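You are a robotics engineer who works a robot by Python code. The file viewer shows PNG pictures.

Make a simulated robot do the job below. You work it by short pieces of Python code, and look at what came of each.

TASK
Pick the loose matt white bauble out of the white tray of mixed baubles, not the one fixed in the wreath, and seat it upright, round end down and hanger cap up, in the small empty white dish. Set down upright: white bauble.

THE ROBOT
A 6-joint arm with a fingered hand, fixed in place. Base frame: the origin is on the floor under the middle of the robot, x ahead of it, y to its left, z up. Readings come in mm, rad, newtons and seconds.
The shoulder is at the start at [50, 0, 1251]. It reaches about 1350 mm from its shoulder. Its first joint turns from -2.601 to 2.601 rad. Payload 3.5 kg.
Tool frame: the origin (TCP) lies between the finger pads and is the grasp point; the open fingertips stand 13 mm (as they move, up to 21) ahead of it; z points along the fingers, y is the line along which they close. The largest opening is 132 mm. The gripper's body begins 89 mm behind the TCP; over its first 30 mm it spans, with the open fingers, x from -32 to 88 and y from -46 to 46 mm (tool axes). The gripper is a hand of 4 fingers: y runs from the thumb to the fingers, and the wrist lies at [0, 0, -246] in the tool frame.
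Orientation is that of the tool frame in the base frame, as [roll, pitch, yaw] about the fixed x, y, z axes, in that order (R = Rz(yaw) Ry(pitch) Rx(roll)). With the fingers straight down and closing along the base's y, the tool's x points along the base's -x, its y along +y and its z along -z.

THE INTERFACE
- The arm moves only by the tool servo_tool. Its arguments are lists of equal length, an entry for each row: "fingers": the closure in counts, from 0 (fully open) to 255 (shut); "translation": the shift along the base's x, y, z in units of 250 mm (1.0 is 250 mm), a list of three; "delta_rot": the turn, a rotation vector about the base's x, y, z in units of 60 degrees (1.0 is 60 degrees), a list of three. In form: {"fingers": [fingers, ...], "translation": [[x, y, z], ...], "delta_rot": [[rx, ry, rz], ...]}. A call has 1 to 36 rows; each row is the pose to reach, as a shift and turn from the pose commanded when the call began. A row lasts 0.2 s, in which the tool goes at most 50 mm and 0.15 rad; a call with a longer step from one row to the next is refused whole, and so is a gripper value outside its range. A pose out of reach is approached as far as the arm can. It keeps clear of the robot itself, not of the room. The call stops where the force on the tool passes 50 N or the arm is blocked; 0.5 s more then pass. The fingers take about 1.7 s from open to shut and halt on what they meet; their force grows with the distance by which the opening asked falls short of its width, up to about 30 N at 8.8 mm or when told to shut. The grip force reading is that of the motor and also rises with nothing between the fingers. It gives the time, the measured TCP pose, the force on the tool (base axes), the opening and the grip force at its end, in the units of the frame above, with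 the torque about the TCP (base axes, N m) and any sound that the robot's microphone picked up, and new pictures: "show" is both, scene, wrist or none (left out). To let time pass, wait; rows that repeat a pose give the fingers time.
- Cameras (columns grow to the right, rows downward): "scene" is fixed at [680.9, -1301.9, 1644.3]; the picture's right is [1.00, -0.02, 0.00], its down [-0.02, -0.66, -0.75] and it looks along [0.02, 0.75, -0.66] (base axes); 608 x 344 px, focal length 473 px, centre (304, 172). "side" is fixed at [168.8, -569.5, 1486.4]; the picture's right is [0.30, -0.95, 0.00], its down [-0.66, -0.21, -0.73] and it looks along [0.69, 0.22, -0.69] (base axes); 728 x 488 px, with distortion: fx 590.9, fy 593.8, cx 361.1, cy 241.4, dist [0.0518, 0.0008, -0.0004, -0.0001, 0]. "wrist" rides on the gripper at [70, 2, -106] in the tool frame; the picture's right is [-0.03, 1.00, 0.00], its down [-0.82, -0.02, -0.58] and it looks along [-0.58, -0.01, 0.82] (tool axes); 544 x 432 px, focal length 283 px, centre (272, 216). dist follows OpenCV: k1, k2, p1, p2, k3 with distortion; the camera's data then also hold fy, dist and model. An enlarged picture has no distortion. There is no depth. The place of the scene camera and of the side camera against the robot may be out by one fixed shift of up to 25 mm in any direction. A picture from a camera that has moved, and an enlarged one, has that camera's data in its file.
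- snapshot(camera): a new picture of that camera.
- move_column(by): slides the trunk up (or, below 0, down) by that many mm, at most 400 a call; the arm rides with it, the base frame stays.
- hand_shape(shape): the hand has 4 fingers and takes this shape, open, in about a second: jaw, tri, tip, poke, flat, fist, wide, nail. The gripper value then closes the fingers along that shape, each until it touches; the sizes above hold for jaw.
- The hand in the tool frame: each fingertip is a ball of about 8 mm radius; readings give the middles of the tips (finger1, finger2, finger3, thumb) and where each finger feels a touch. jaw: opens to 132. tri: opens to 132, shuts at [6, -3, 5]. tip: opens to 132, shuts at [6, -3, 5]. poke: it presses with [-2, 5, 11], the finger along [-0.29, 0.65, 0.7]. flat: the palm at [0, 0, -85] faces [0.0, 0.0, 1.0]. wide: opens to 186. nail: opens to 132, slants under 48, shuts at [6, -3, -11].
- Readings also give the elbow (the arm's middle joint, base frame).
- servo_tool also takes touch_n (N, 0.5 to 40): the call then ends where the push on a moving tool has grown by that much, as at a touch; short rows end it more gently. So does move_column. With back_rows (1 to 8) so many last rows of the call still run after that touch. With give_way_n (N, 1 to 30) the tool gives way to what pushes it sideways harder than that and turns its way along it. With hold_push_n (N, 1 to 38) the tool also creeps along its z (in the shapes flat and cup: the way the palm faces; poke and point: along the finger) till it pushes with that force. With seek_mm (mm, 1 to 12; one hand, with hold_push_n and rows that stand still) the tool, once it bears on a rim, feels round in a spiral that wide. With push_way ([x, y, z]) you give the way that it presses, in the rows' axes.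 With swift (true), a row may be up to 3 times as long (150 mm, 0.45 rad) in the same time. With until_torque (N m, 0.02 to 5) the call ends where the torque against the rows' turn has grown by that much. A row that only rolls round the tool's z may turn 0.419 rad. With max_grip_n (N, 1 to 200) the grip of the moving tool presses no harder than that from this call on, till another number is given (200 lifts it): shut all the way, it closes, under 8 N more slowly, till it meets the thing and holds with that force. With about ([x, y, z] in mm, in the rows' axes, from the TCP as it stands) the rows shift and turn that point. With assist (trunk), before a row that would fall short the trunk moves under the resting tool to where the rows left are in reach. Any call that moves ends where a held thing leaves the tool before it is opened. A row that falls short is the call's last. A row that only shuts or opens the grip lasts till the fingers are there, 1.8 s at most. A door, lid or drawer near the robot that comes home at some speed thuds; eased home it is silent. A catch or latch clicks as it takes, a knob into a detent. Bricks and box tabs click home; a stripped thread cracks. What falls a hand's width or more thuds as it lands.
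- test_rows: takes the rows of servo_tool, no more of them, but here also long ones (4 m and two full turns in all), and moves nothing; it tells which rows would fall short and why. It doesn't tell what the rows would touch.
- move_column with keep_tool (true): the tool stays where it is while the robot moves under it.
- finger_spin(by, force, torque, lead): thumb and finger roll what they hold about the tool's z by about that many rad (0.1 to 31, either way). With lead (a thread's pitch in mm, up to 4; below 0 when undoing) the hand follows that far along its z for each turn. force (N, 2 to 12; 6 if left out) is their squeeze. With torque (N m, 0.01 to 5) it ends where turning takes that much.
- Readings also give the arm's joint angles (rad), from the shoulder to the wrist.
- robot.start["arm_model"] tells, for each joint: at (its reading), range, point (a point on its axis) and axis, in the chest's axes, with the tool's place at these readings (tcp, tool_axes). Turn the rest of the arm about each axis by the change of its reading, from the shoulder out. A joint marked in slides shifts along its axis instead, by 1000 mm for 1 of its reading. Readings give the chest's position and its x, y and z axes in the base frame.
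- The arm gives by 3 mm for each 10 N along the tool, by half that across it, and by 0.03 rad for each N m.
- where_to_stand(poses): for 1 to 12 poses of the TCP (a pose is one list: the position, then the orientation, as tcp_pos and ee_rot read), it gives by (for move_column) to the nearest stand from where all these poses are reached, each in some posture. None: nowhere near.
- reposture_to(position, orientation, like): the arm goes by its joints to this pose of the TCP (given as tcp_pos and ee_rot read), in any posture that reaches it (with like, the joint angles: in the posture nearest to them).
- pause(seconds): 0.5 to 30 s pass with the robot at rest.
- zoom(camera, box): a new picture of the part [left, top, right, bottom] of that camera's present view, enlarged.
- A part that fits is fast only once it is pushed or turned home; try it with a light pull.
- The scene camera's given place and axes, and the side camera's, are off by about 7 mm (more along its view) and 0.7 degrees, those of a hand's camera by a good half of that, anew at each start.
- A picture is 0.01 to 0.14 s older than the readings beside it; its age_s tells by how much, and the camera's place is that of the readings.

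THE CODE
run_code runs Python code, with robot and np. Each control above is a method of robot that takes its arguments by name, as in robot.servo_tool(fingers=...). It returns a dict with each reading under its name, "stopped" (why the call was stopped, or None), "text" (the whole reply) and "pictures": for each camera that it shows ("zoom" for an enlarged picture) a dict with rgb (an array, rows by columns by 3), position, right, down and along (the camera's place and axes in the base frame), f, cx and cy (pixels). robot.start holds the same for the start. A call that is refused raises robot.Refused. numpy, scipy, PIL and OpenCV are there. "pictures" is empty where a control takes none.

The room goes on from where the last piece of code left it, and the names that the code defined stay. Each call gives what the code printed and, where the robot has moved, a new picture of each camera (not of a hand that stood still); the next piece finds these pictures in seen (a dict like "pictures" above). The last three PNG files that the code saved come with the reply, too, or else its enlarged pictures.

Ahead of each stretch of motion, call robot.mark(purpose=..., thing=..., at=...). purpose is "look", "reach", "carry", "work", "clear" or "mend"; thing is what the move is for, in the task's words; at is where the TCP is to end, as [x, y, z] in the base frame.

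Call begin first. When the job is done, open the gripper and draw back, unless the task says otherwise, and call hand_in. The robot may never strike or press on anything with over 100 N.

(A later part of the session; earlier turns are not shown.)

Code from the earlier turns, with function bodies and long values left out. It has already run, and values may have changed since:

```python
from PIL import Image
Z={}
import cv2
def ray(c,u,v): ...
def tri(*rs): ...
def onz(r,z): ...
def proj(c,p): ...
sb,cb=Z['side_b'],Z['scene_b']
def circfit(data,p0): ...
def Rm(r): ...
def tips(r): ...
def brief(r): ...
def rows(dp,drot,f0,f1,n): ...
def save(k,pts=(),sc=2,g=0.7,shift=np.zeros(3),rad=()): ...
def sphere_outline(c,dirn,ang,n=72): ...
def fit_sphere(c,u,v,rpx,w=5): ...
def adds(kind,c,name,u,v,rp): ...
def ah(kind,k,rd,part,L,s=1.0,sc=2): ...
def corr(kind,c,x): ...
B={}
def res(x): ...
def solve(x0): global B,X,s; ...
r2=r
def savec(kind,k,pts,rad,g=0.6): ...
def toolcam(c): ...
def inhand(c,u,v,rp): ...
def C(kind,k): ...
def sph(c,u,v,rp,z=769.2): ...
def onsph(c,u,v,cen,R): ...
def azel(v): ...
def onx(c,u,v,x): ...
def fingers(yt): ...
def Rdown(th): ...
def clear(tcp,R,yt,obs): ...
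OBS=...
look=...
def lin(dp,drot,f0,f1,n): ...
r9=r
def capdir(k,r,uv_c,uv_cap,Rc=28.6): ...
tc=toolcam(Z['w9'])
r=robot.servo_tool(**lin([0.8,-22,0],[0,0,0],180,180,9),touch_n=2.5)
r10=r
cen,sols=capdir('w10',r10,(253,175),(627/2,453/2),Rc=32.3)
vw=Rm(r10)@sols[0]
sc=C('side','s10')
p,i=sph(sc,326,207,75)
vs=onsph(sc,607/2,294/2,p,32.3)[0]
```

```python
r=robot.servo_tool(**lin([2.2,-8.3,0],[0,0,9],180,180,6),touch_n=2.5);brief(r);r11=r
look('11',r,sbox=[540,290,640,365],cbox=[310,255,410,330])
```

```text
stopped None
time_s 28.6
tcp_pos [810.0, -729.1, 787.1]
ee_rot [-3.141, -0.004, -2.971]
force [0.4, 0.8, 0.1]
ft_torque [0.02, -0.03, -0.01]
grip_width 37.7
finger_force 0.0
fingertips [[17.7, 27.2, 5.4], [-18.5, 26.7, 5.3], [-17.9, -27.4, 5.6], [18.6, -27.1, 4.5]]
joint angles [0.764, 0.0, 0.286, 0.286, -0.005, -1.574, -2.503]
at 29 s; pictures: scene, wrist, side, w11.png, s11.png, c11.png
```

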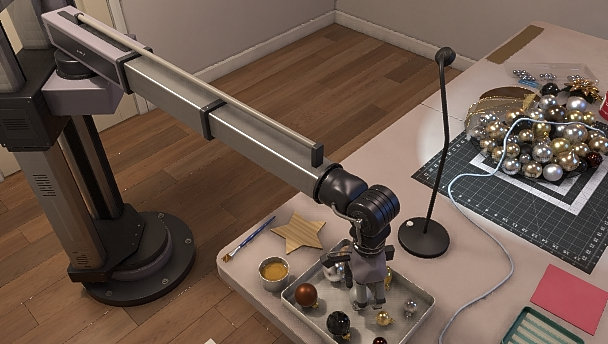

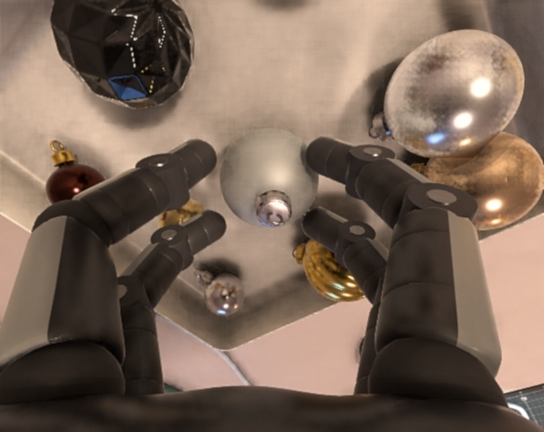

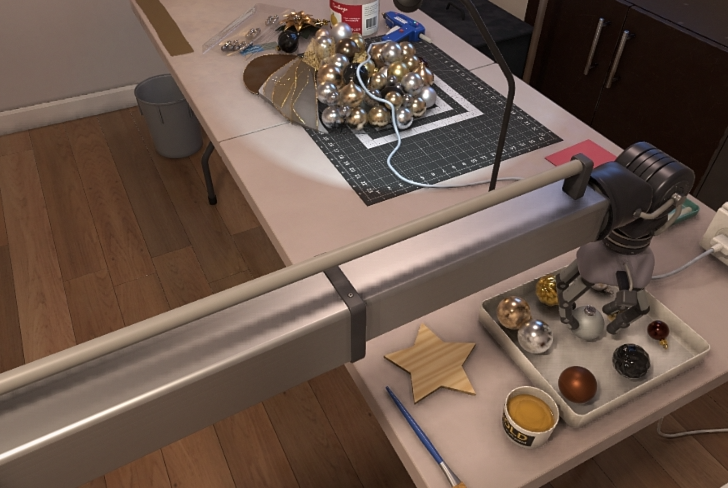

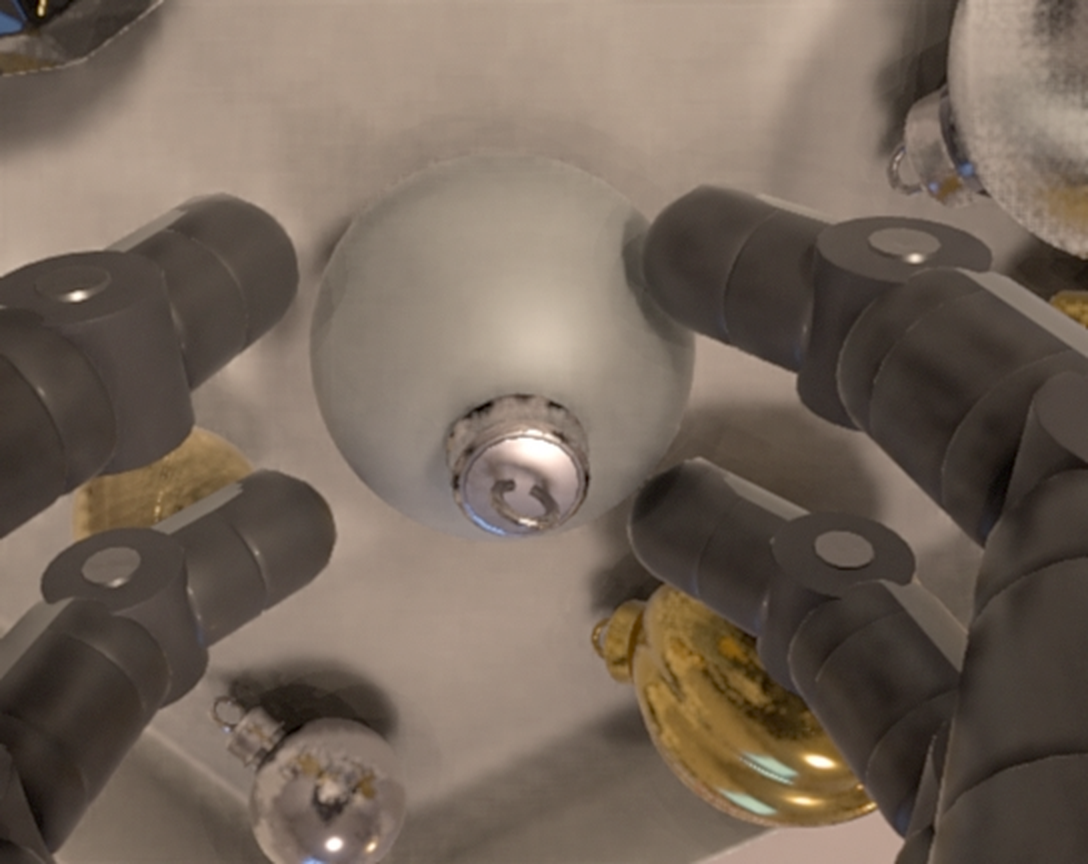

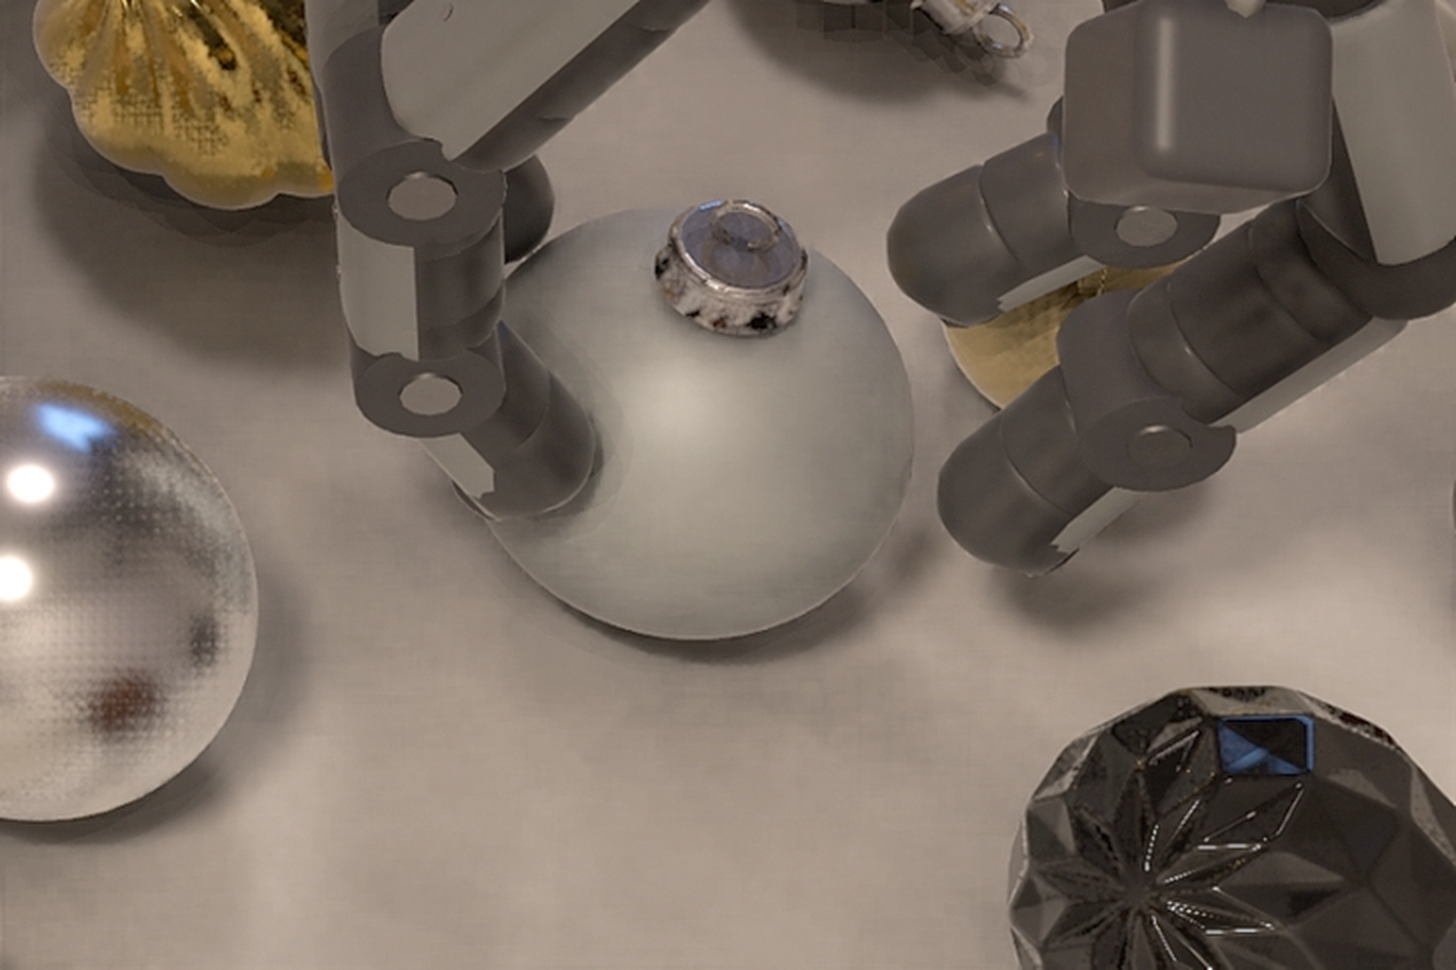

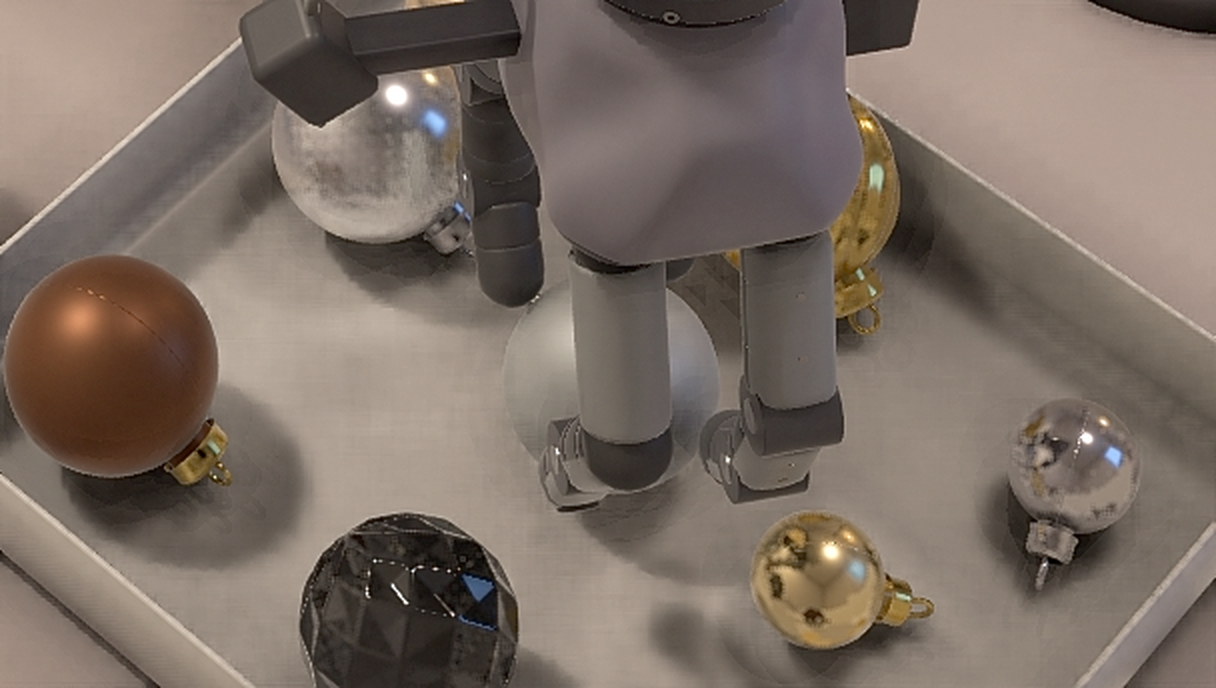

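```python
def state(tag,r,wc,wcap,sc_,scap,srp):
    h=inhand(Z['w'+tag],wc[0]/2,wc[1]/2,96);cen=h[0]
    vw=Rm(r)@onsph(toolcam(Z['w'+tag]),wcap[0]/2,wcap[1]/2,cen,32.3)[0]
    print('wrist: centre tool',h,'base',(np.array(r['tcp_pos'])+Rm(r)@cen).round(1),'axis',vw.round(3),azel(vw))
    if sc_ is not None:
        sc=C('side','s'+tag);p,i=sph(sc,sc_[0]/2,sc_[1]/2,srp);vs=onsph(sc,scap[0]/2,scap[1]/2,p,32.3)[0]
        print('side: centre',p.round(1),i,'axis',vs,azel(vs))
state('11',r11,(502,348),(523,482),(690,424),(738,247),108)
```

```text
wrist: centre tool (array([-0. ,  3.3, 19.4]), np.float64(251.4), np.float64(175.9), np.float64(0.48)) base [ 809.4 -725.9  767.7] axis [-0.052  0.062  0.997] (np.float64(130.3), np.float64(85.4))
side: centre [ 808.3 -726.8  769.2] (np.float64(341.6), np.float64(210.9), np.float64(0.22), np.float64(24.9)) axis [-0.049  0.07   0.996] (np.float64(125.0), np.float64(85.1))
at 29 s; pictures: none, as the robot has not moved
```

```python
def warp(src,dst,shape):
    k=src['f']/dst['f'];M=np.array([[k,0,src['cx']-k*dst['cx']+.5*k-.5],[0,k,src['cy']-k*dst['cy']+.5*k-.5]])
    return cv2.warpAffine(src['rgb'],M,shape,flags=cv2.INTER_CUBIC|cv2.WARP_INVERSE_MAP)
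def view(c,u,v,f,w,h):
    k=f/c['f'];return dict(f=f,cx=w/2-(u-c['cx'])*k,cy=h/2-(v-c['cy'])*k)
V=view(sb,393,178,12000,400,400)
row1=np.hstack([warp(Z[k],V,(400,400)) for k in('side_b','s1t','s2')])
V=view(cb,279,138,12000,400,400)
row2=np.hstack([warp(Z[k],V,(400,400)) for k in('scene_b','c1t','c2')])
im=np.vstack([row1,row2]);im=(255*(im/255.)**.7).astype(np.uint8).copy()
for x in range(0,1200,100): cv2.line(im,(x,0),(x,800),(0,255,0),1)
for y in range(0,800,100): cv2.line(im,(0,y),(1200,y),(0,255,0),1)
Image.fromarray(im).save('drift.png')
```

```text
at 29 s; pictures: drift.png
```

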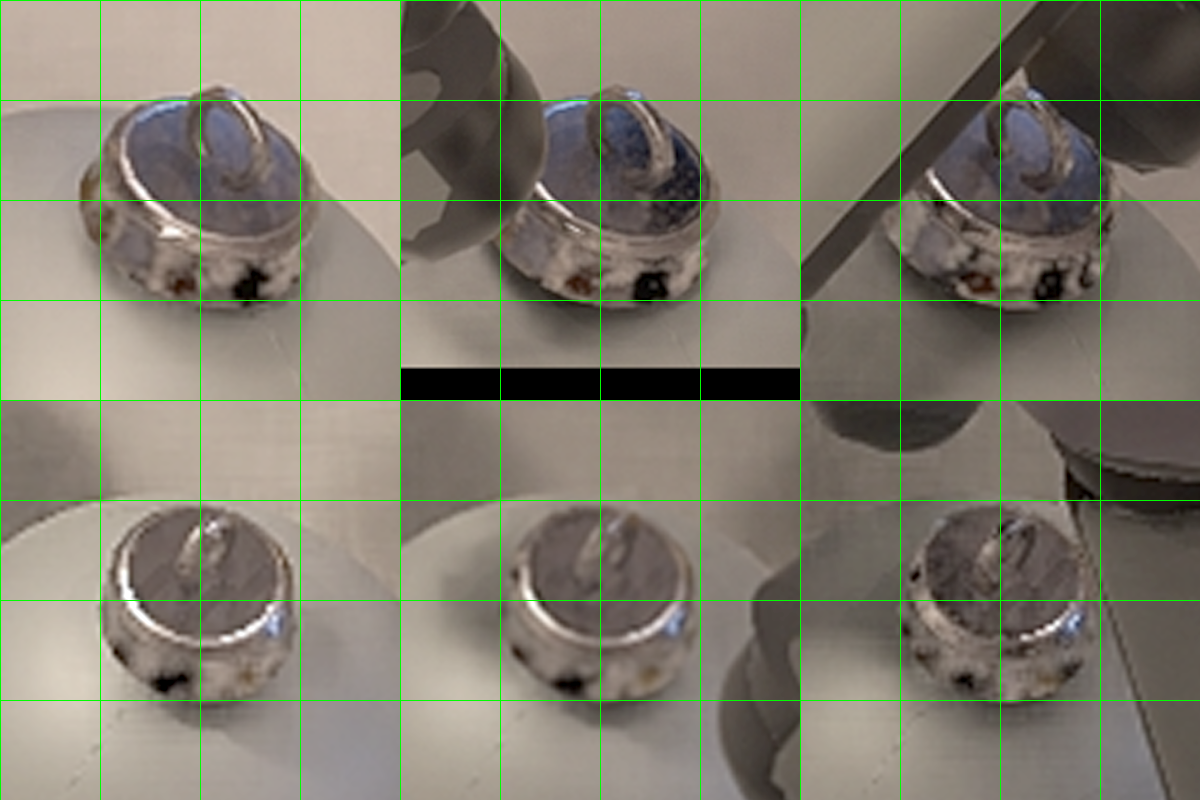

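```python
r=robot.servo_tool(**lin([0.7,-1.9,0],[0,0,0],180,180,4));brief(r);r12=r
look('12',r,sbox=[540,290,640,365],cbox=[310,255,410,330])
```

```text
stopped None
time_s 29.8
tcp_pos [811.0, -731.6, 788.1]
ee_rot [-3.139, -0.004, -2.973]
force [0.1, 0.0, -0.4]
ft_torque [-0.02, 0.03, -0.02]
grip_width 37.7
finger_force 0.0
fingertips [[17.7, 27.2, 5.4], [-18.5, 26.7, 5.3], [-17.9, -27.4, 5.6], [18.6, -27.1, 4.5]]
joint angles [0.764, 0.0, 0.288, 0.288, -0.005, -1.573, -2.503]
at 30 s; pictures: scene, wrist, side, w12.png, s12.png, c12.png
```

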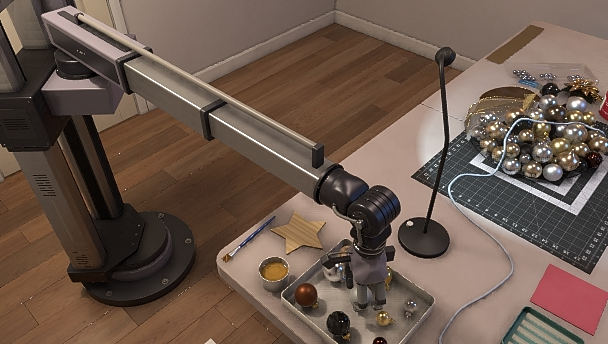

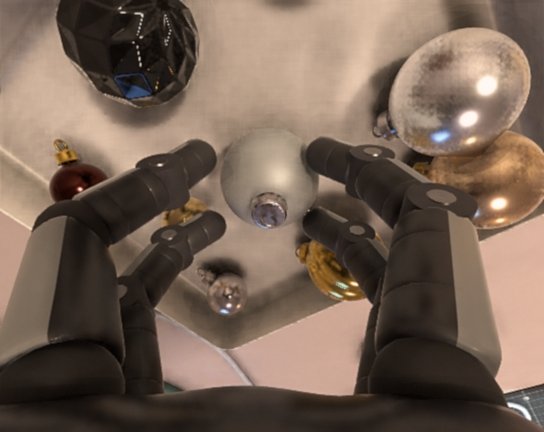

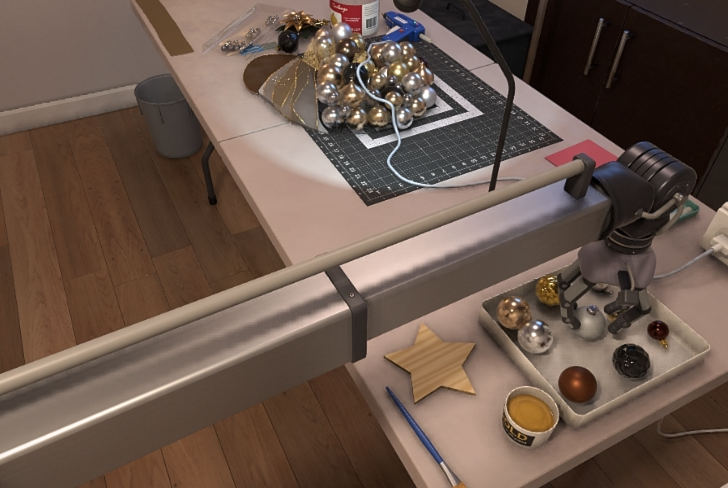

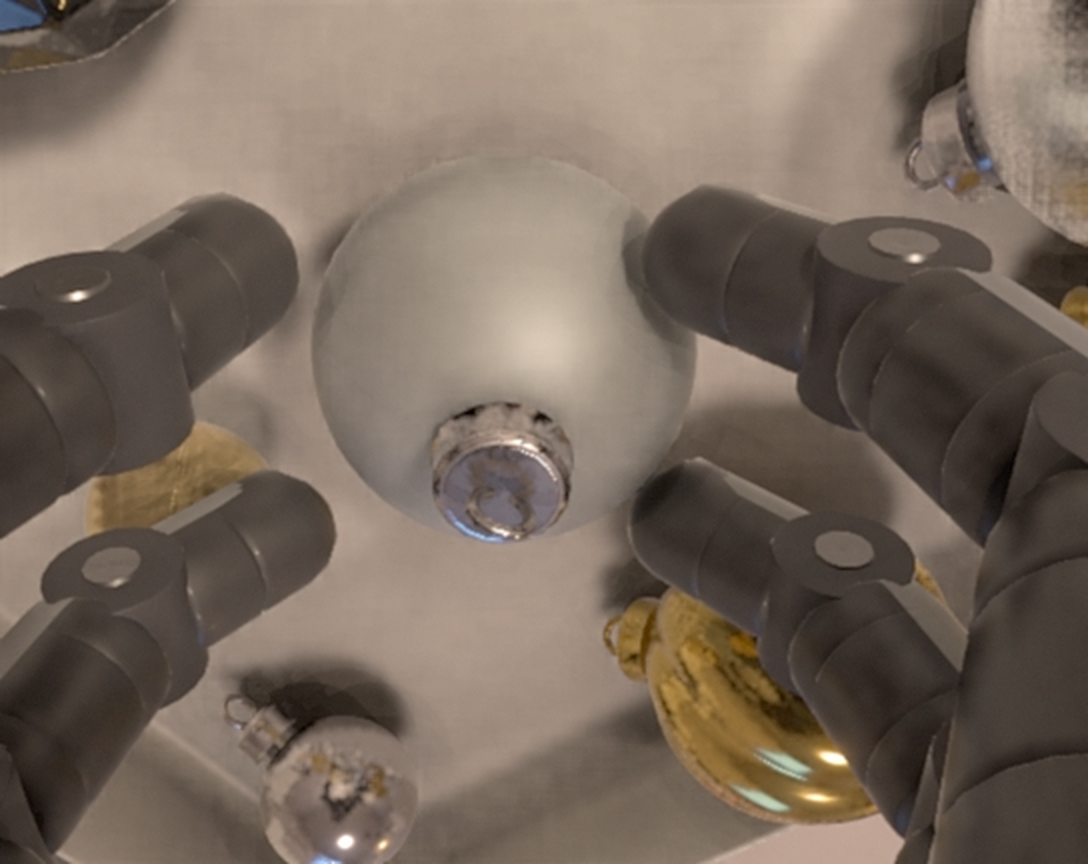

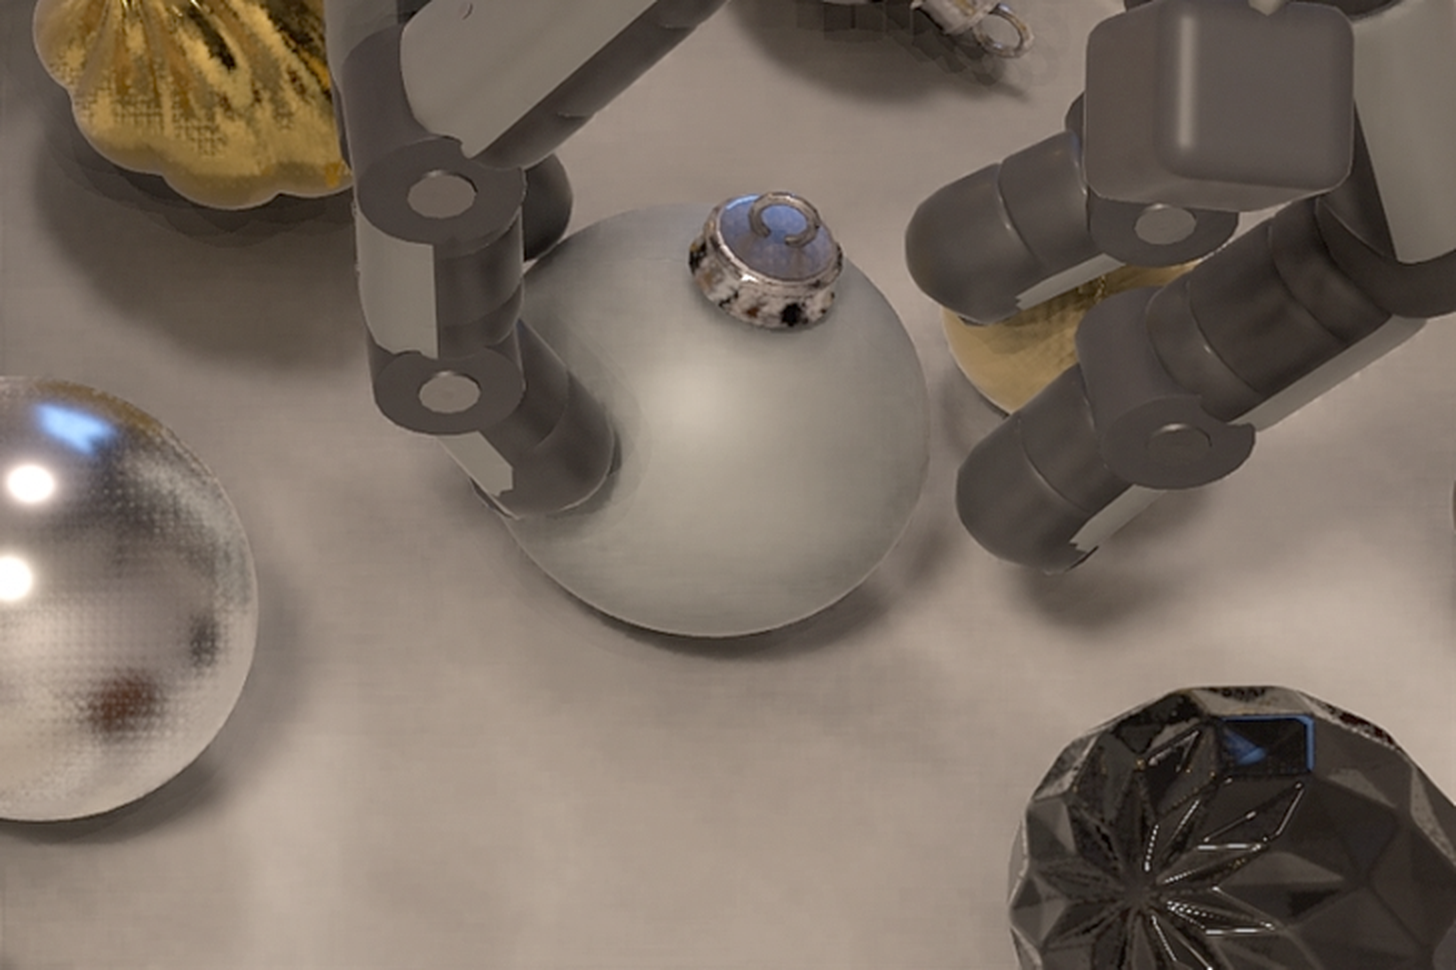

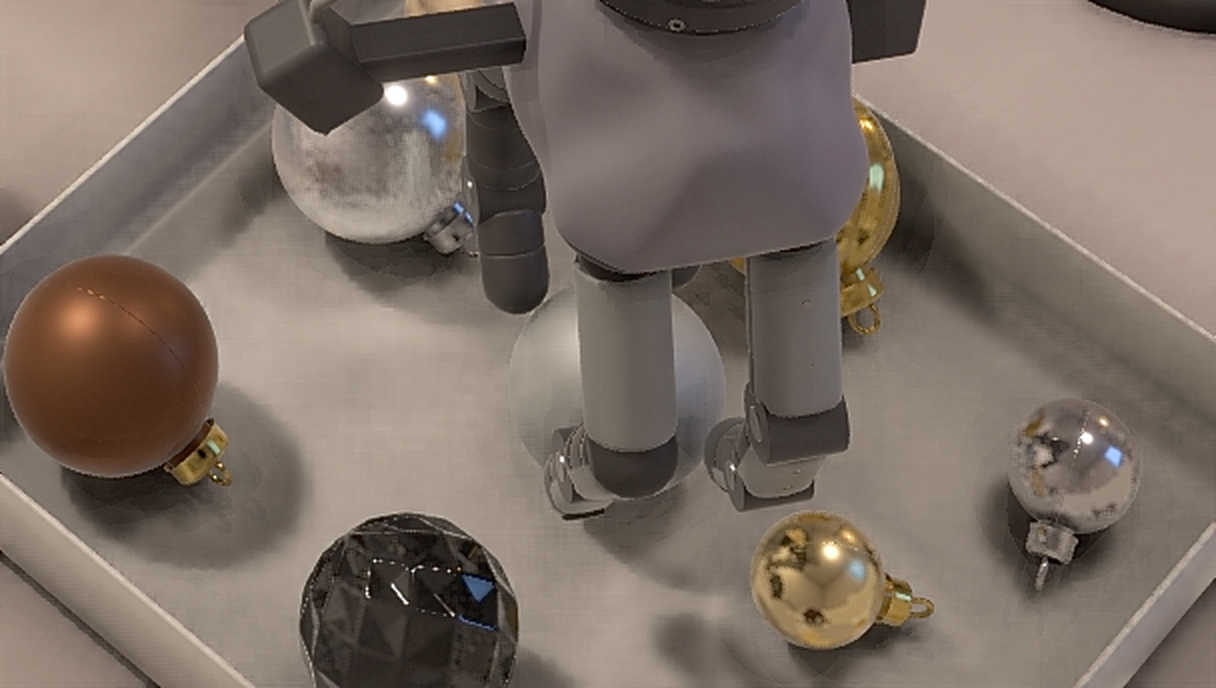

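```python
state('12',r12,(503,349),(502,491),(707,420),(774,238),108)
cen=inhand(Z['w12'],252,175,96)[0];dp=Rm(r12)@np.r_[cen[:2],0];dp[2]=0;print(dp)
robot.mark(purpose='reach',thing='loose matt white bauble',at=[810.0,-728.0,780.0])
r=robot.servo_tool(**lin(dp,[0,0,0],175,166,3));brief(r)
r=robot.move_column(by=-8);brief(r);r13=r
look('13',r,sbox=[540,290,640,365],cbox=[310,255,410,330])
```

```text
wrist: centre tool (array([-0.2,  3.4, 19.5]), np.float64(252.1), np.float64(176.1), np.float64(0.44)) base [ 810.6 -728.3  768.6] axis [-0.013 -0.004  1.   ] (np.float64(-164.2), np.float64(89.3))
side: centre [ 809.4 -728.6  769.2] (np.float64(349.5), np.float64(209.4), np.float64(0.24), np.float64(24.9)) axis [-0.002  0.006  1.   ] (np.float64(108.4), np.float64(89.6))
[-0.37337346  3.385336    0.        ]
stopped None
time_s 30.8
tcp_pos [810.7, -727.6, 788.8]
ee_rot [-3.139, -0.004, -2.973]
force [0.3, 0.3, -0.5]
ft_torque [-0.01, 0.01, 0.02]
grip_width 45.7
finger_force 0.0
fingertips [[18.0, 30.9, 5.0], [-17.9, 31.3, 5.3], [-17.5, -31.3, 5.6], [18.7, -31.2, 4.5]]
joint angles [0.763, 0.0, 0.286, 0.286, -0.005, -1.573, -2.501]
stopped None
time_s 31.4
tcp_pos [810.6, -727.9, 780.0]
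ee_rot [-3.139, -0.004, -2.973]
force [0.0, -0.1, 0.7]
ft_torque [0.02, -0.01, -0.03]
grip_width 45.6
finger_force 0.2
fingertips [[18.0, 30.9, 5.0], [-17.9, 31.3, 5.3], [-17.5, -31.3, 5.6], [18.7, -31.2, 4.5]]
joint angles [0.763, 0.0, 0.286, 0.286, -0.005, -1.573, -2.501]
at 31 s; pictures: scene, wrist, side, w13.png, s13.png, c13.png
```

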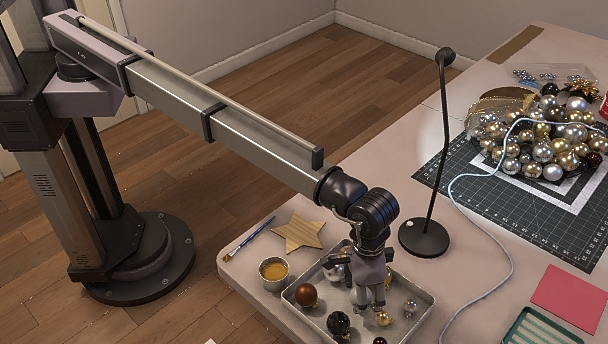

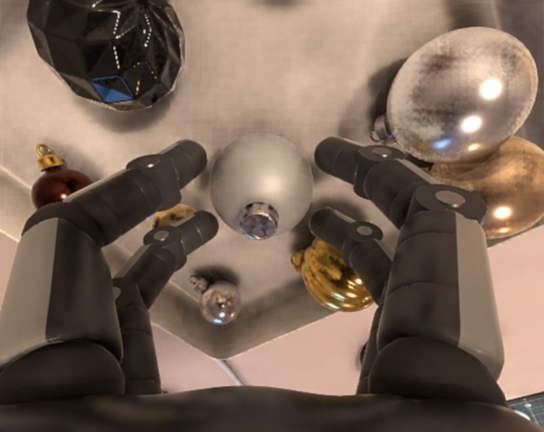

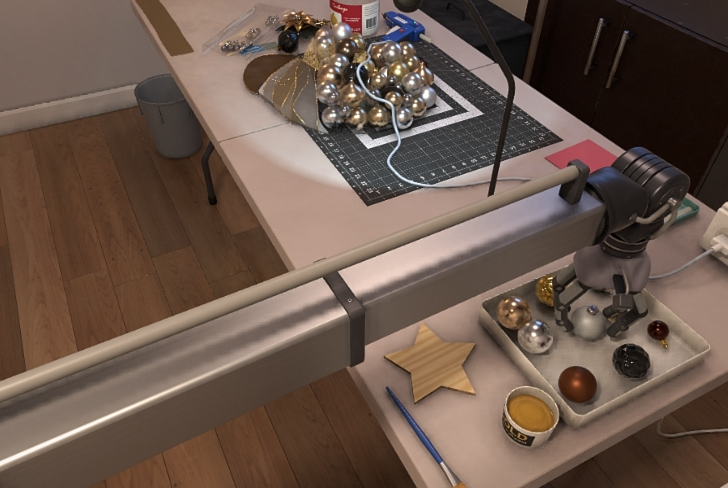

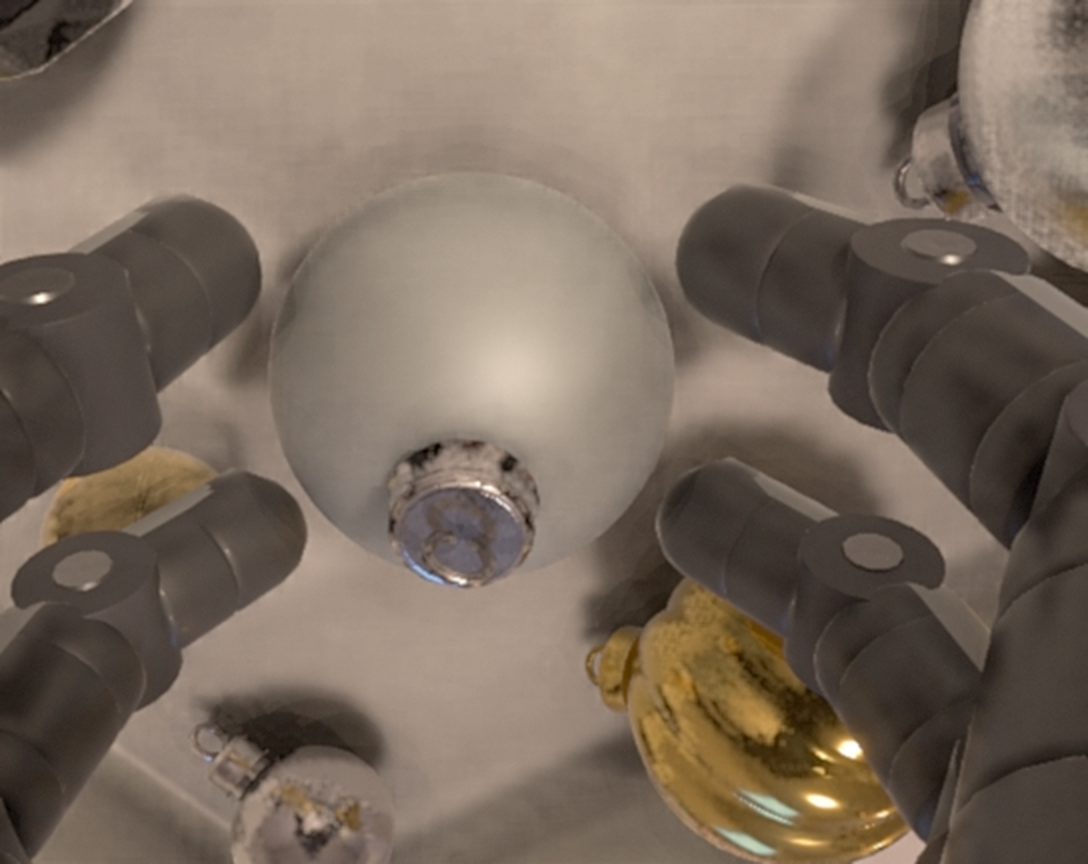

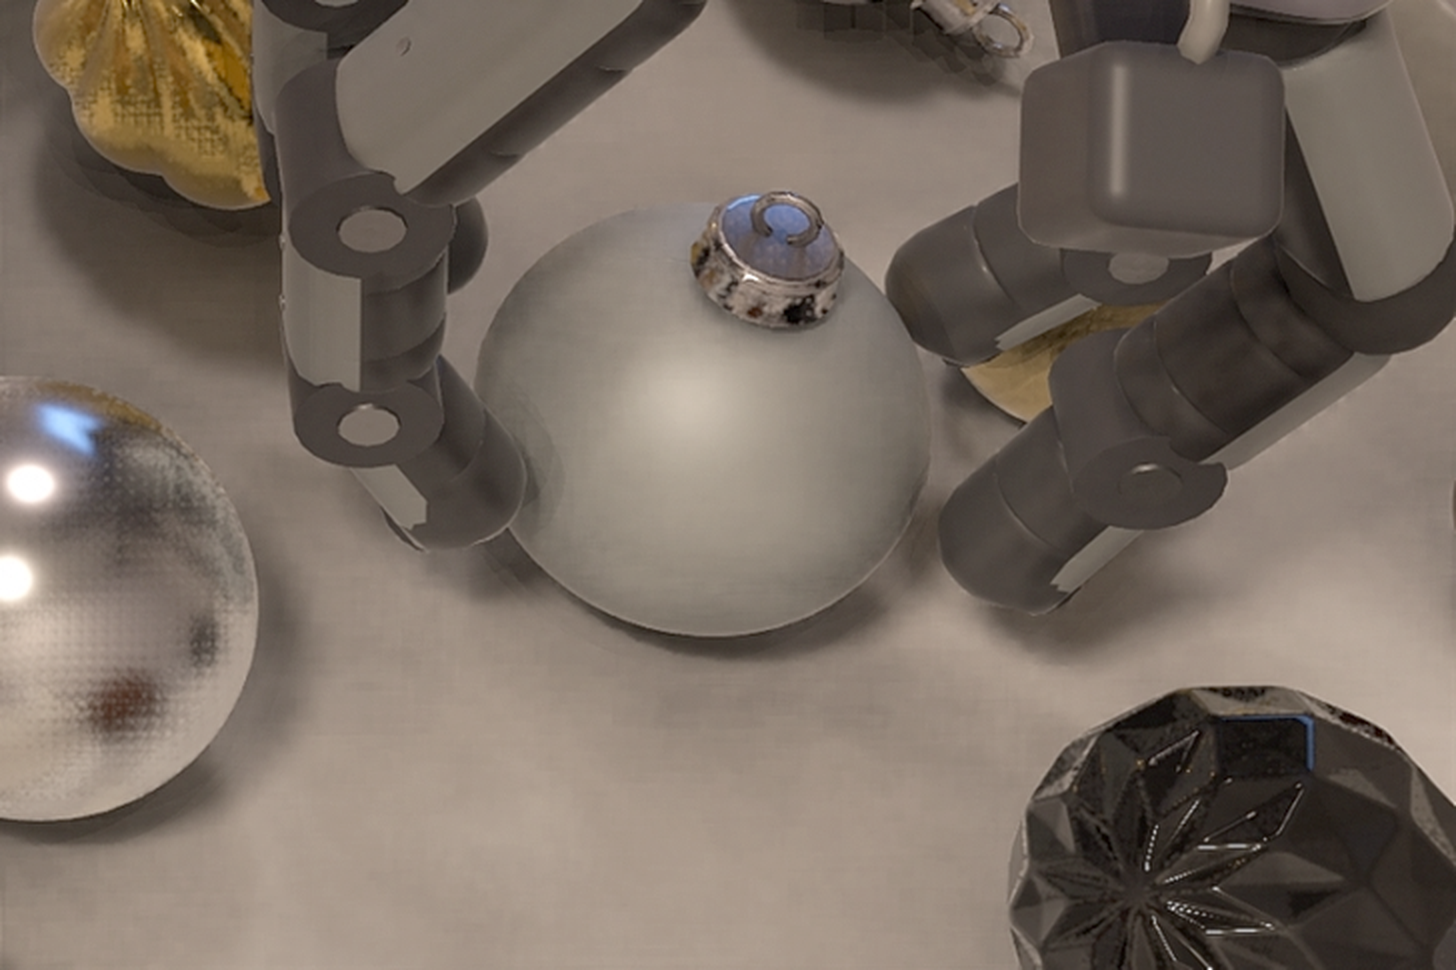

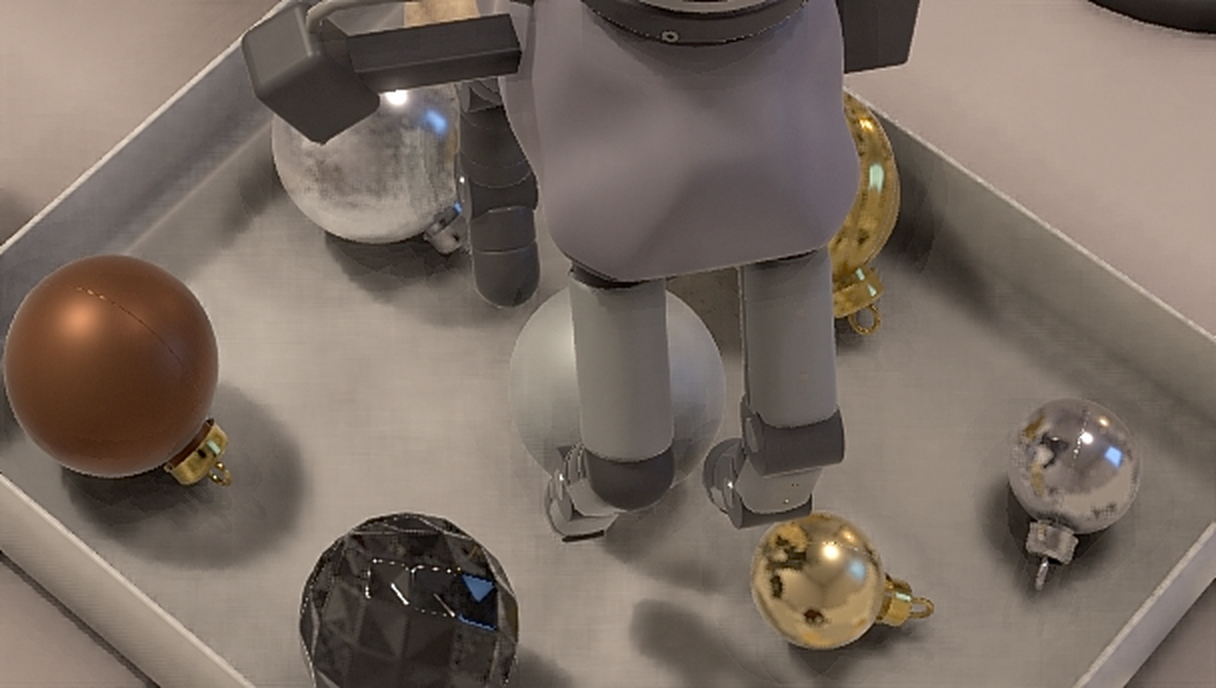

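```python
state('13',r13,(472,375),(463,535),(708,420),(777,237),108)
r=robot.servo_tool(fingers=[255]*2,translation=[[0,0,0]]*2,delta_rot=[[0,0,0]]*2,max_grip_n=3.5);print(r['text'])
def wz(tag):
    Z['w'+tag]=robot.zoom(camera='wrist',box=[140,90,420,310])['pictures']['zoom'];h=inhand(Z['w'+tag],238,187,100);print(tag,h);return h[0]
wz('14')
robot.mark(purpose='carry',thing='loose matt white bauble',at=[759.5,-371.5,779.0])
r=robot.move_column(by=5);brief(r);wz('15')
if r['stopped'] is None:
    r=robot.pause(seconds=2.5);print(r['text']);wz('16');r16=r
    save('w14');save('w16')
    Z['s16']=robot.zoom(camera='side',box=[540,290,640,365])['pictures']['zoom'];save('s16')
```

```text
wrist: centre tool (array([ 0.4, -0.4, 11.3]), np.float64(236.6), np.float64(190.0), np.float64(0.23)) base [ 810.2 -728.4  768.7] axis [-0.009 -0.006  1.   ] (np.float64(-146.6), np.float64(89.4))
side: centre [ 809.4 -728.7  769.2] (np.float64(349.9), np.float64(209.4), np.float64(0.21), np.float64(24.9)) axis [ 0.004 -0.001  1.   ] (np.float64(-14.0), np.float64(89.8))
time_s: 32.6
tcp_pos: [810.5, -727.8, 780.5]
ee_rot: [-3.139, -0.004, -2.973]
force: [-0.8, -0.6, 0.2]
mean force: [-0.23, -0.04, 0.24]
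ft_torque: [-0.02, -0.03, -0.03]
grip_width: 33.3
finger_force: 4.2
shape: jaw
fingertips: [[18.2, 25.0, 4.1], [-17.8, 24.3, 5.3], [-18.5, -23.2, 5.6], [19.0, -25.0, 5.7]]
touch: [[15.6, 19.0, 5.8], [-15.1, 19.4, 5.4], [-14.1, -20.0, 7.1], [15.3, -19.9, 5.8]]
joint angles: [0.763, 0.0, 0.286, 0.286, -0.005, -1.573, -2.501]
elbow: [740.1, -657.2, 1025.2]
joints allow a turn about the tool's z of: [5.411, -0.349]
trunk travel left (down, up): [-691.0, 279.0]
chest position: [-0.6, -1.1, 1026.4]
chest axes: [[1.0, 0.0, 0.0], [0.0, 1.0, 0.0], [0.0, 0.0, 1.0]]
14 (array([ 0.1, -0. , 10.8]), np.float64(238.1), np.float64(192.0), np.float64(0.47))
stopped None
time_s 33.2
tcp_pos [810.7, -728.1, 785.8]
ee_rot [-3.139, -0.004, -2.973]
force [-0.5, -0.2, -0.3]
ft_torque [0.01, -0.02, 0.01]
grip_width 33.2
finger_force 3.9
fingertips [[18.2, 25.0, 4.1], [-17.8, 24.3, 5.3], [-18.5, -23.2, 5.6], [19.0, -25.0, 5.7]]
joint angles [0.763, 0.0, 0.286, 0.286, -0.005, -1.574, -2.501]
15 (array([ 0. , -0. , 10.9]), np.float64(238.1), np.float64(192.1), np.float64(0.46))
time_s: 35.7
tcp_pos: [810.7, -728.1, 785.4]
ee_rot: [-3.139, -0.004, -2.973]
force: [-0.1, 0.0, -0.6]
mean force: [0.04, 0.01, -0.04]
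ft_torque: [-0.01, -0.02, -0.03]
grip_width: 33.2
finger_force: 3.6
shape: jaw
fingertips: [[18.2, 25.0, 4.1], [-17.8, 24.3, 5.3], [-18.5, -23.2, 5.6], [19.0, -25.0, 5.7]]
touch: [[15.0, 20.7, 5.8], [-14.9, 18.7, 6.0], [-15.2, -20.0, 7.1], [15.0, -20.0, 6.1]]
joint angles: [0.763, 0.0, 0.286, 0.286, -0.005, -1.573, -2.501]
elbow: [740.6, -661.3, 1033.8]
trunk travel left (down, up): [-696.0, 274.0]
chest position: [0.1, -0.0, 1031.0]
chest axes: [[1.0, 0.0, 0.0], [0.0, 1.0, 0.0], [0.0, 0.0, 1.0]]
16 (array([ 0. , -0. , 10.9]), np.float64(238.2), np.float64(192.2), np.float64(0.45))
at 36 s; pictures: scene, wrist, side, w14.png, w16.png, s16.png
```

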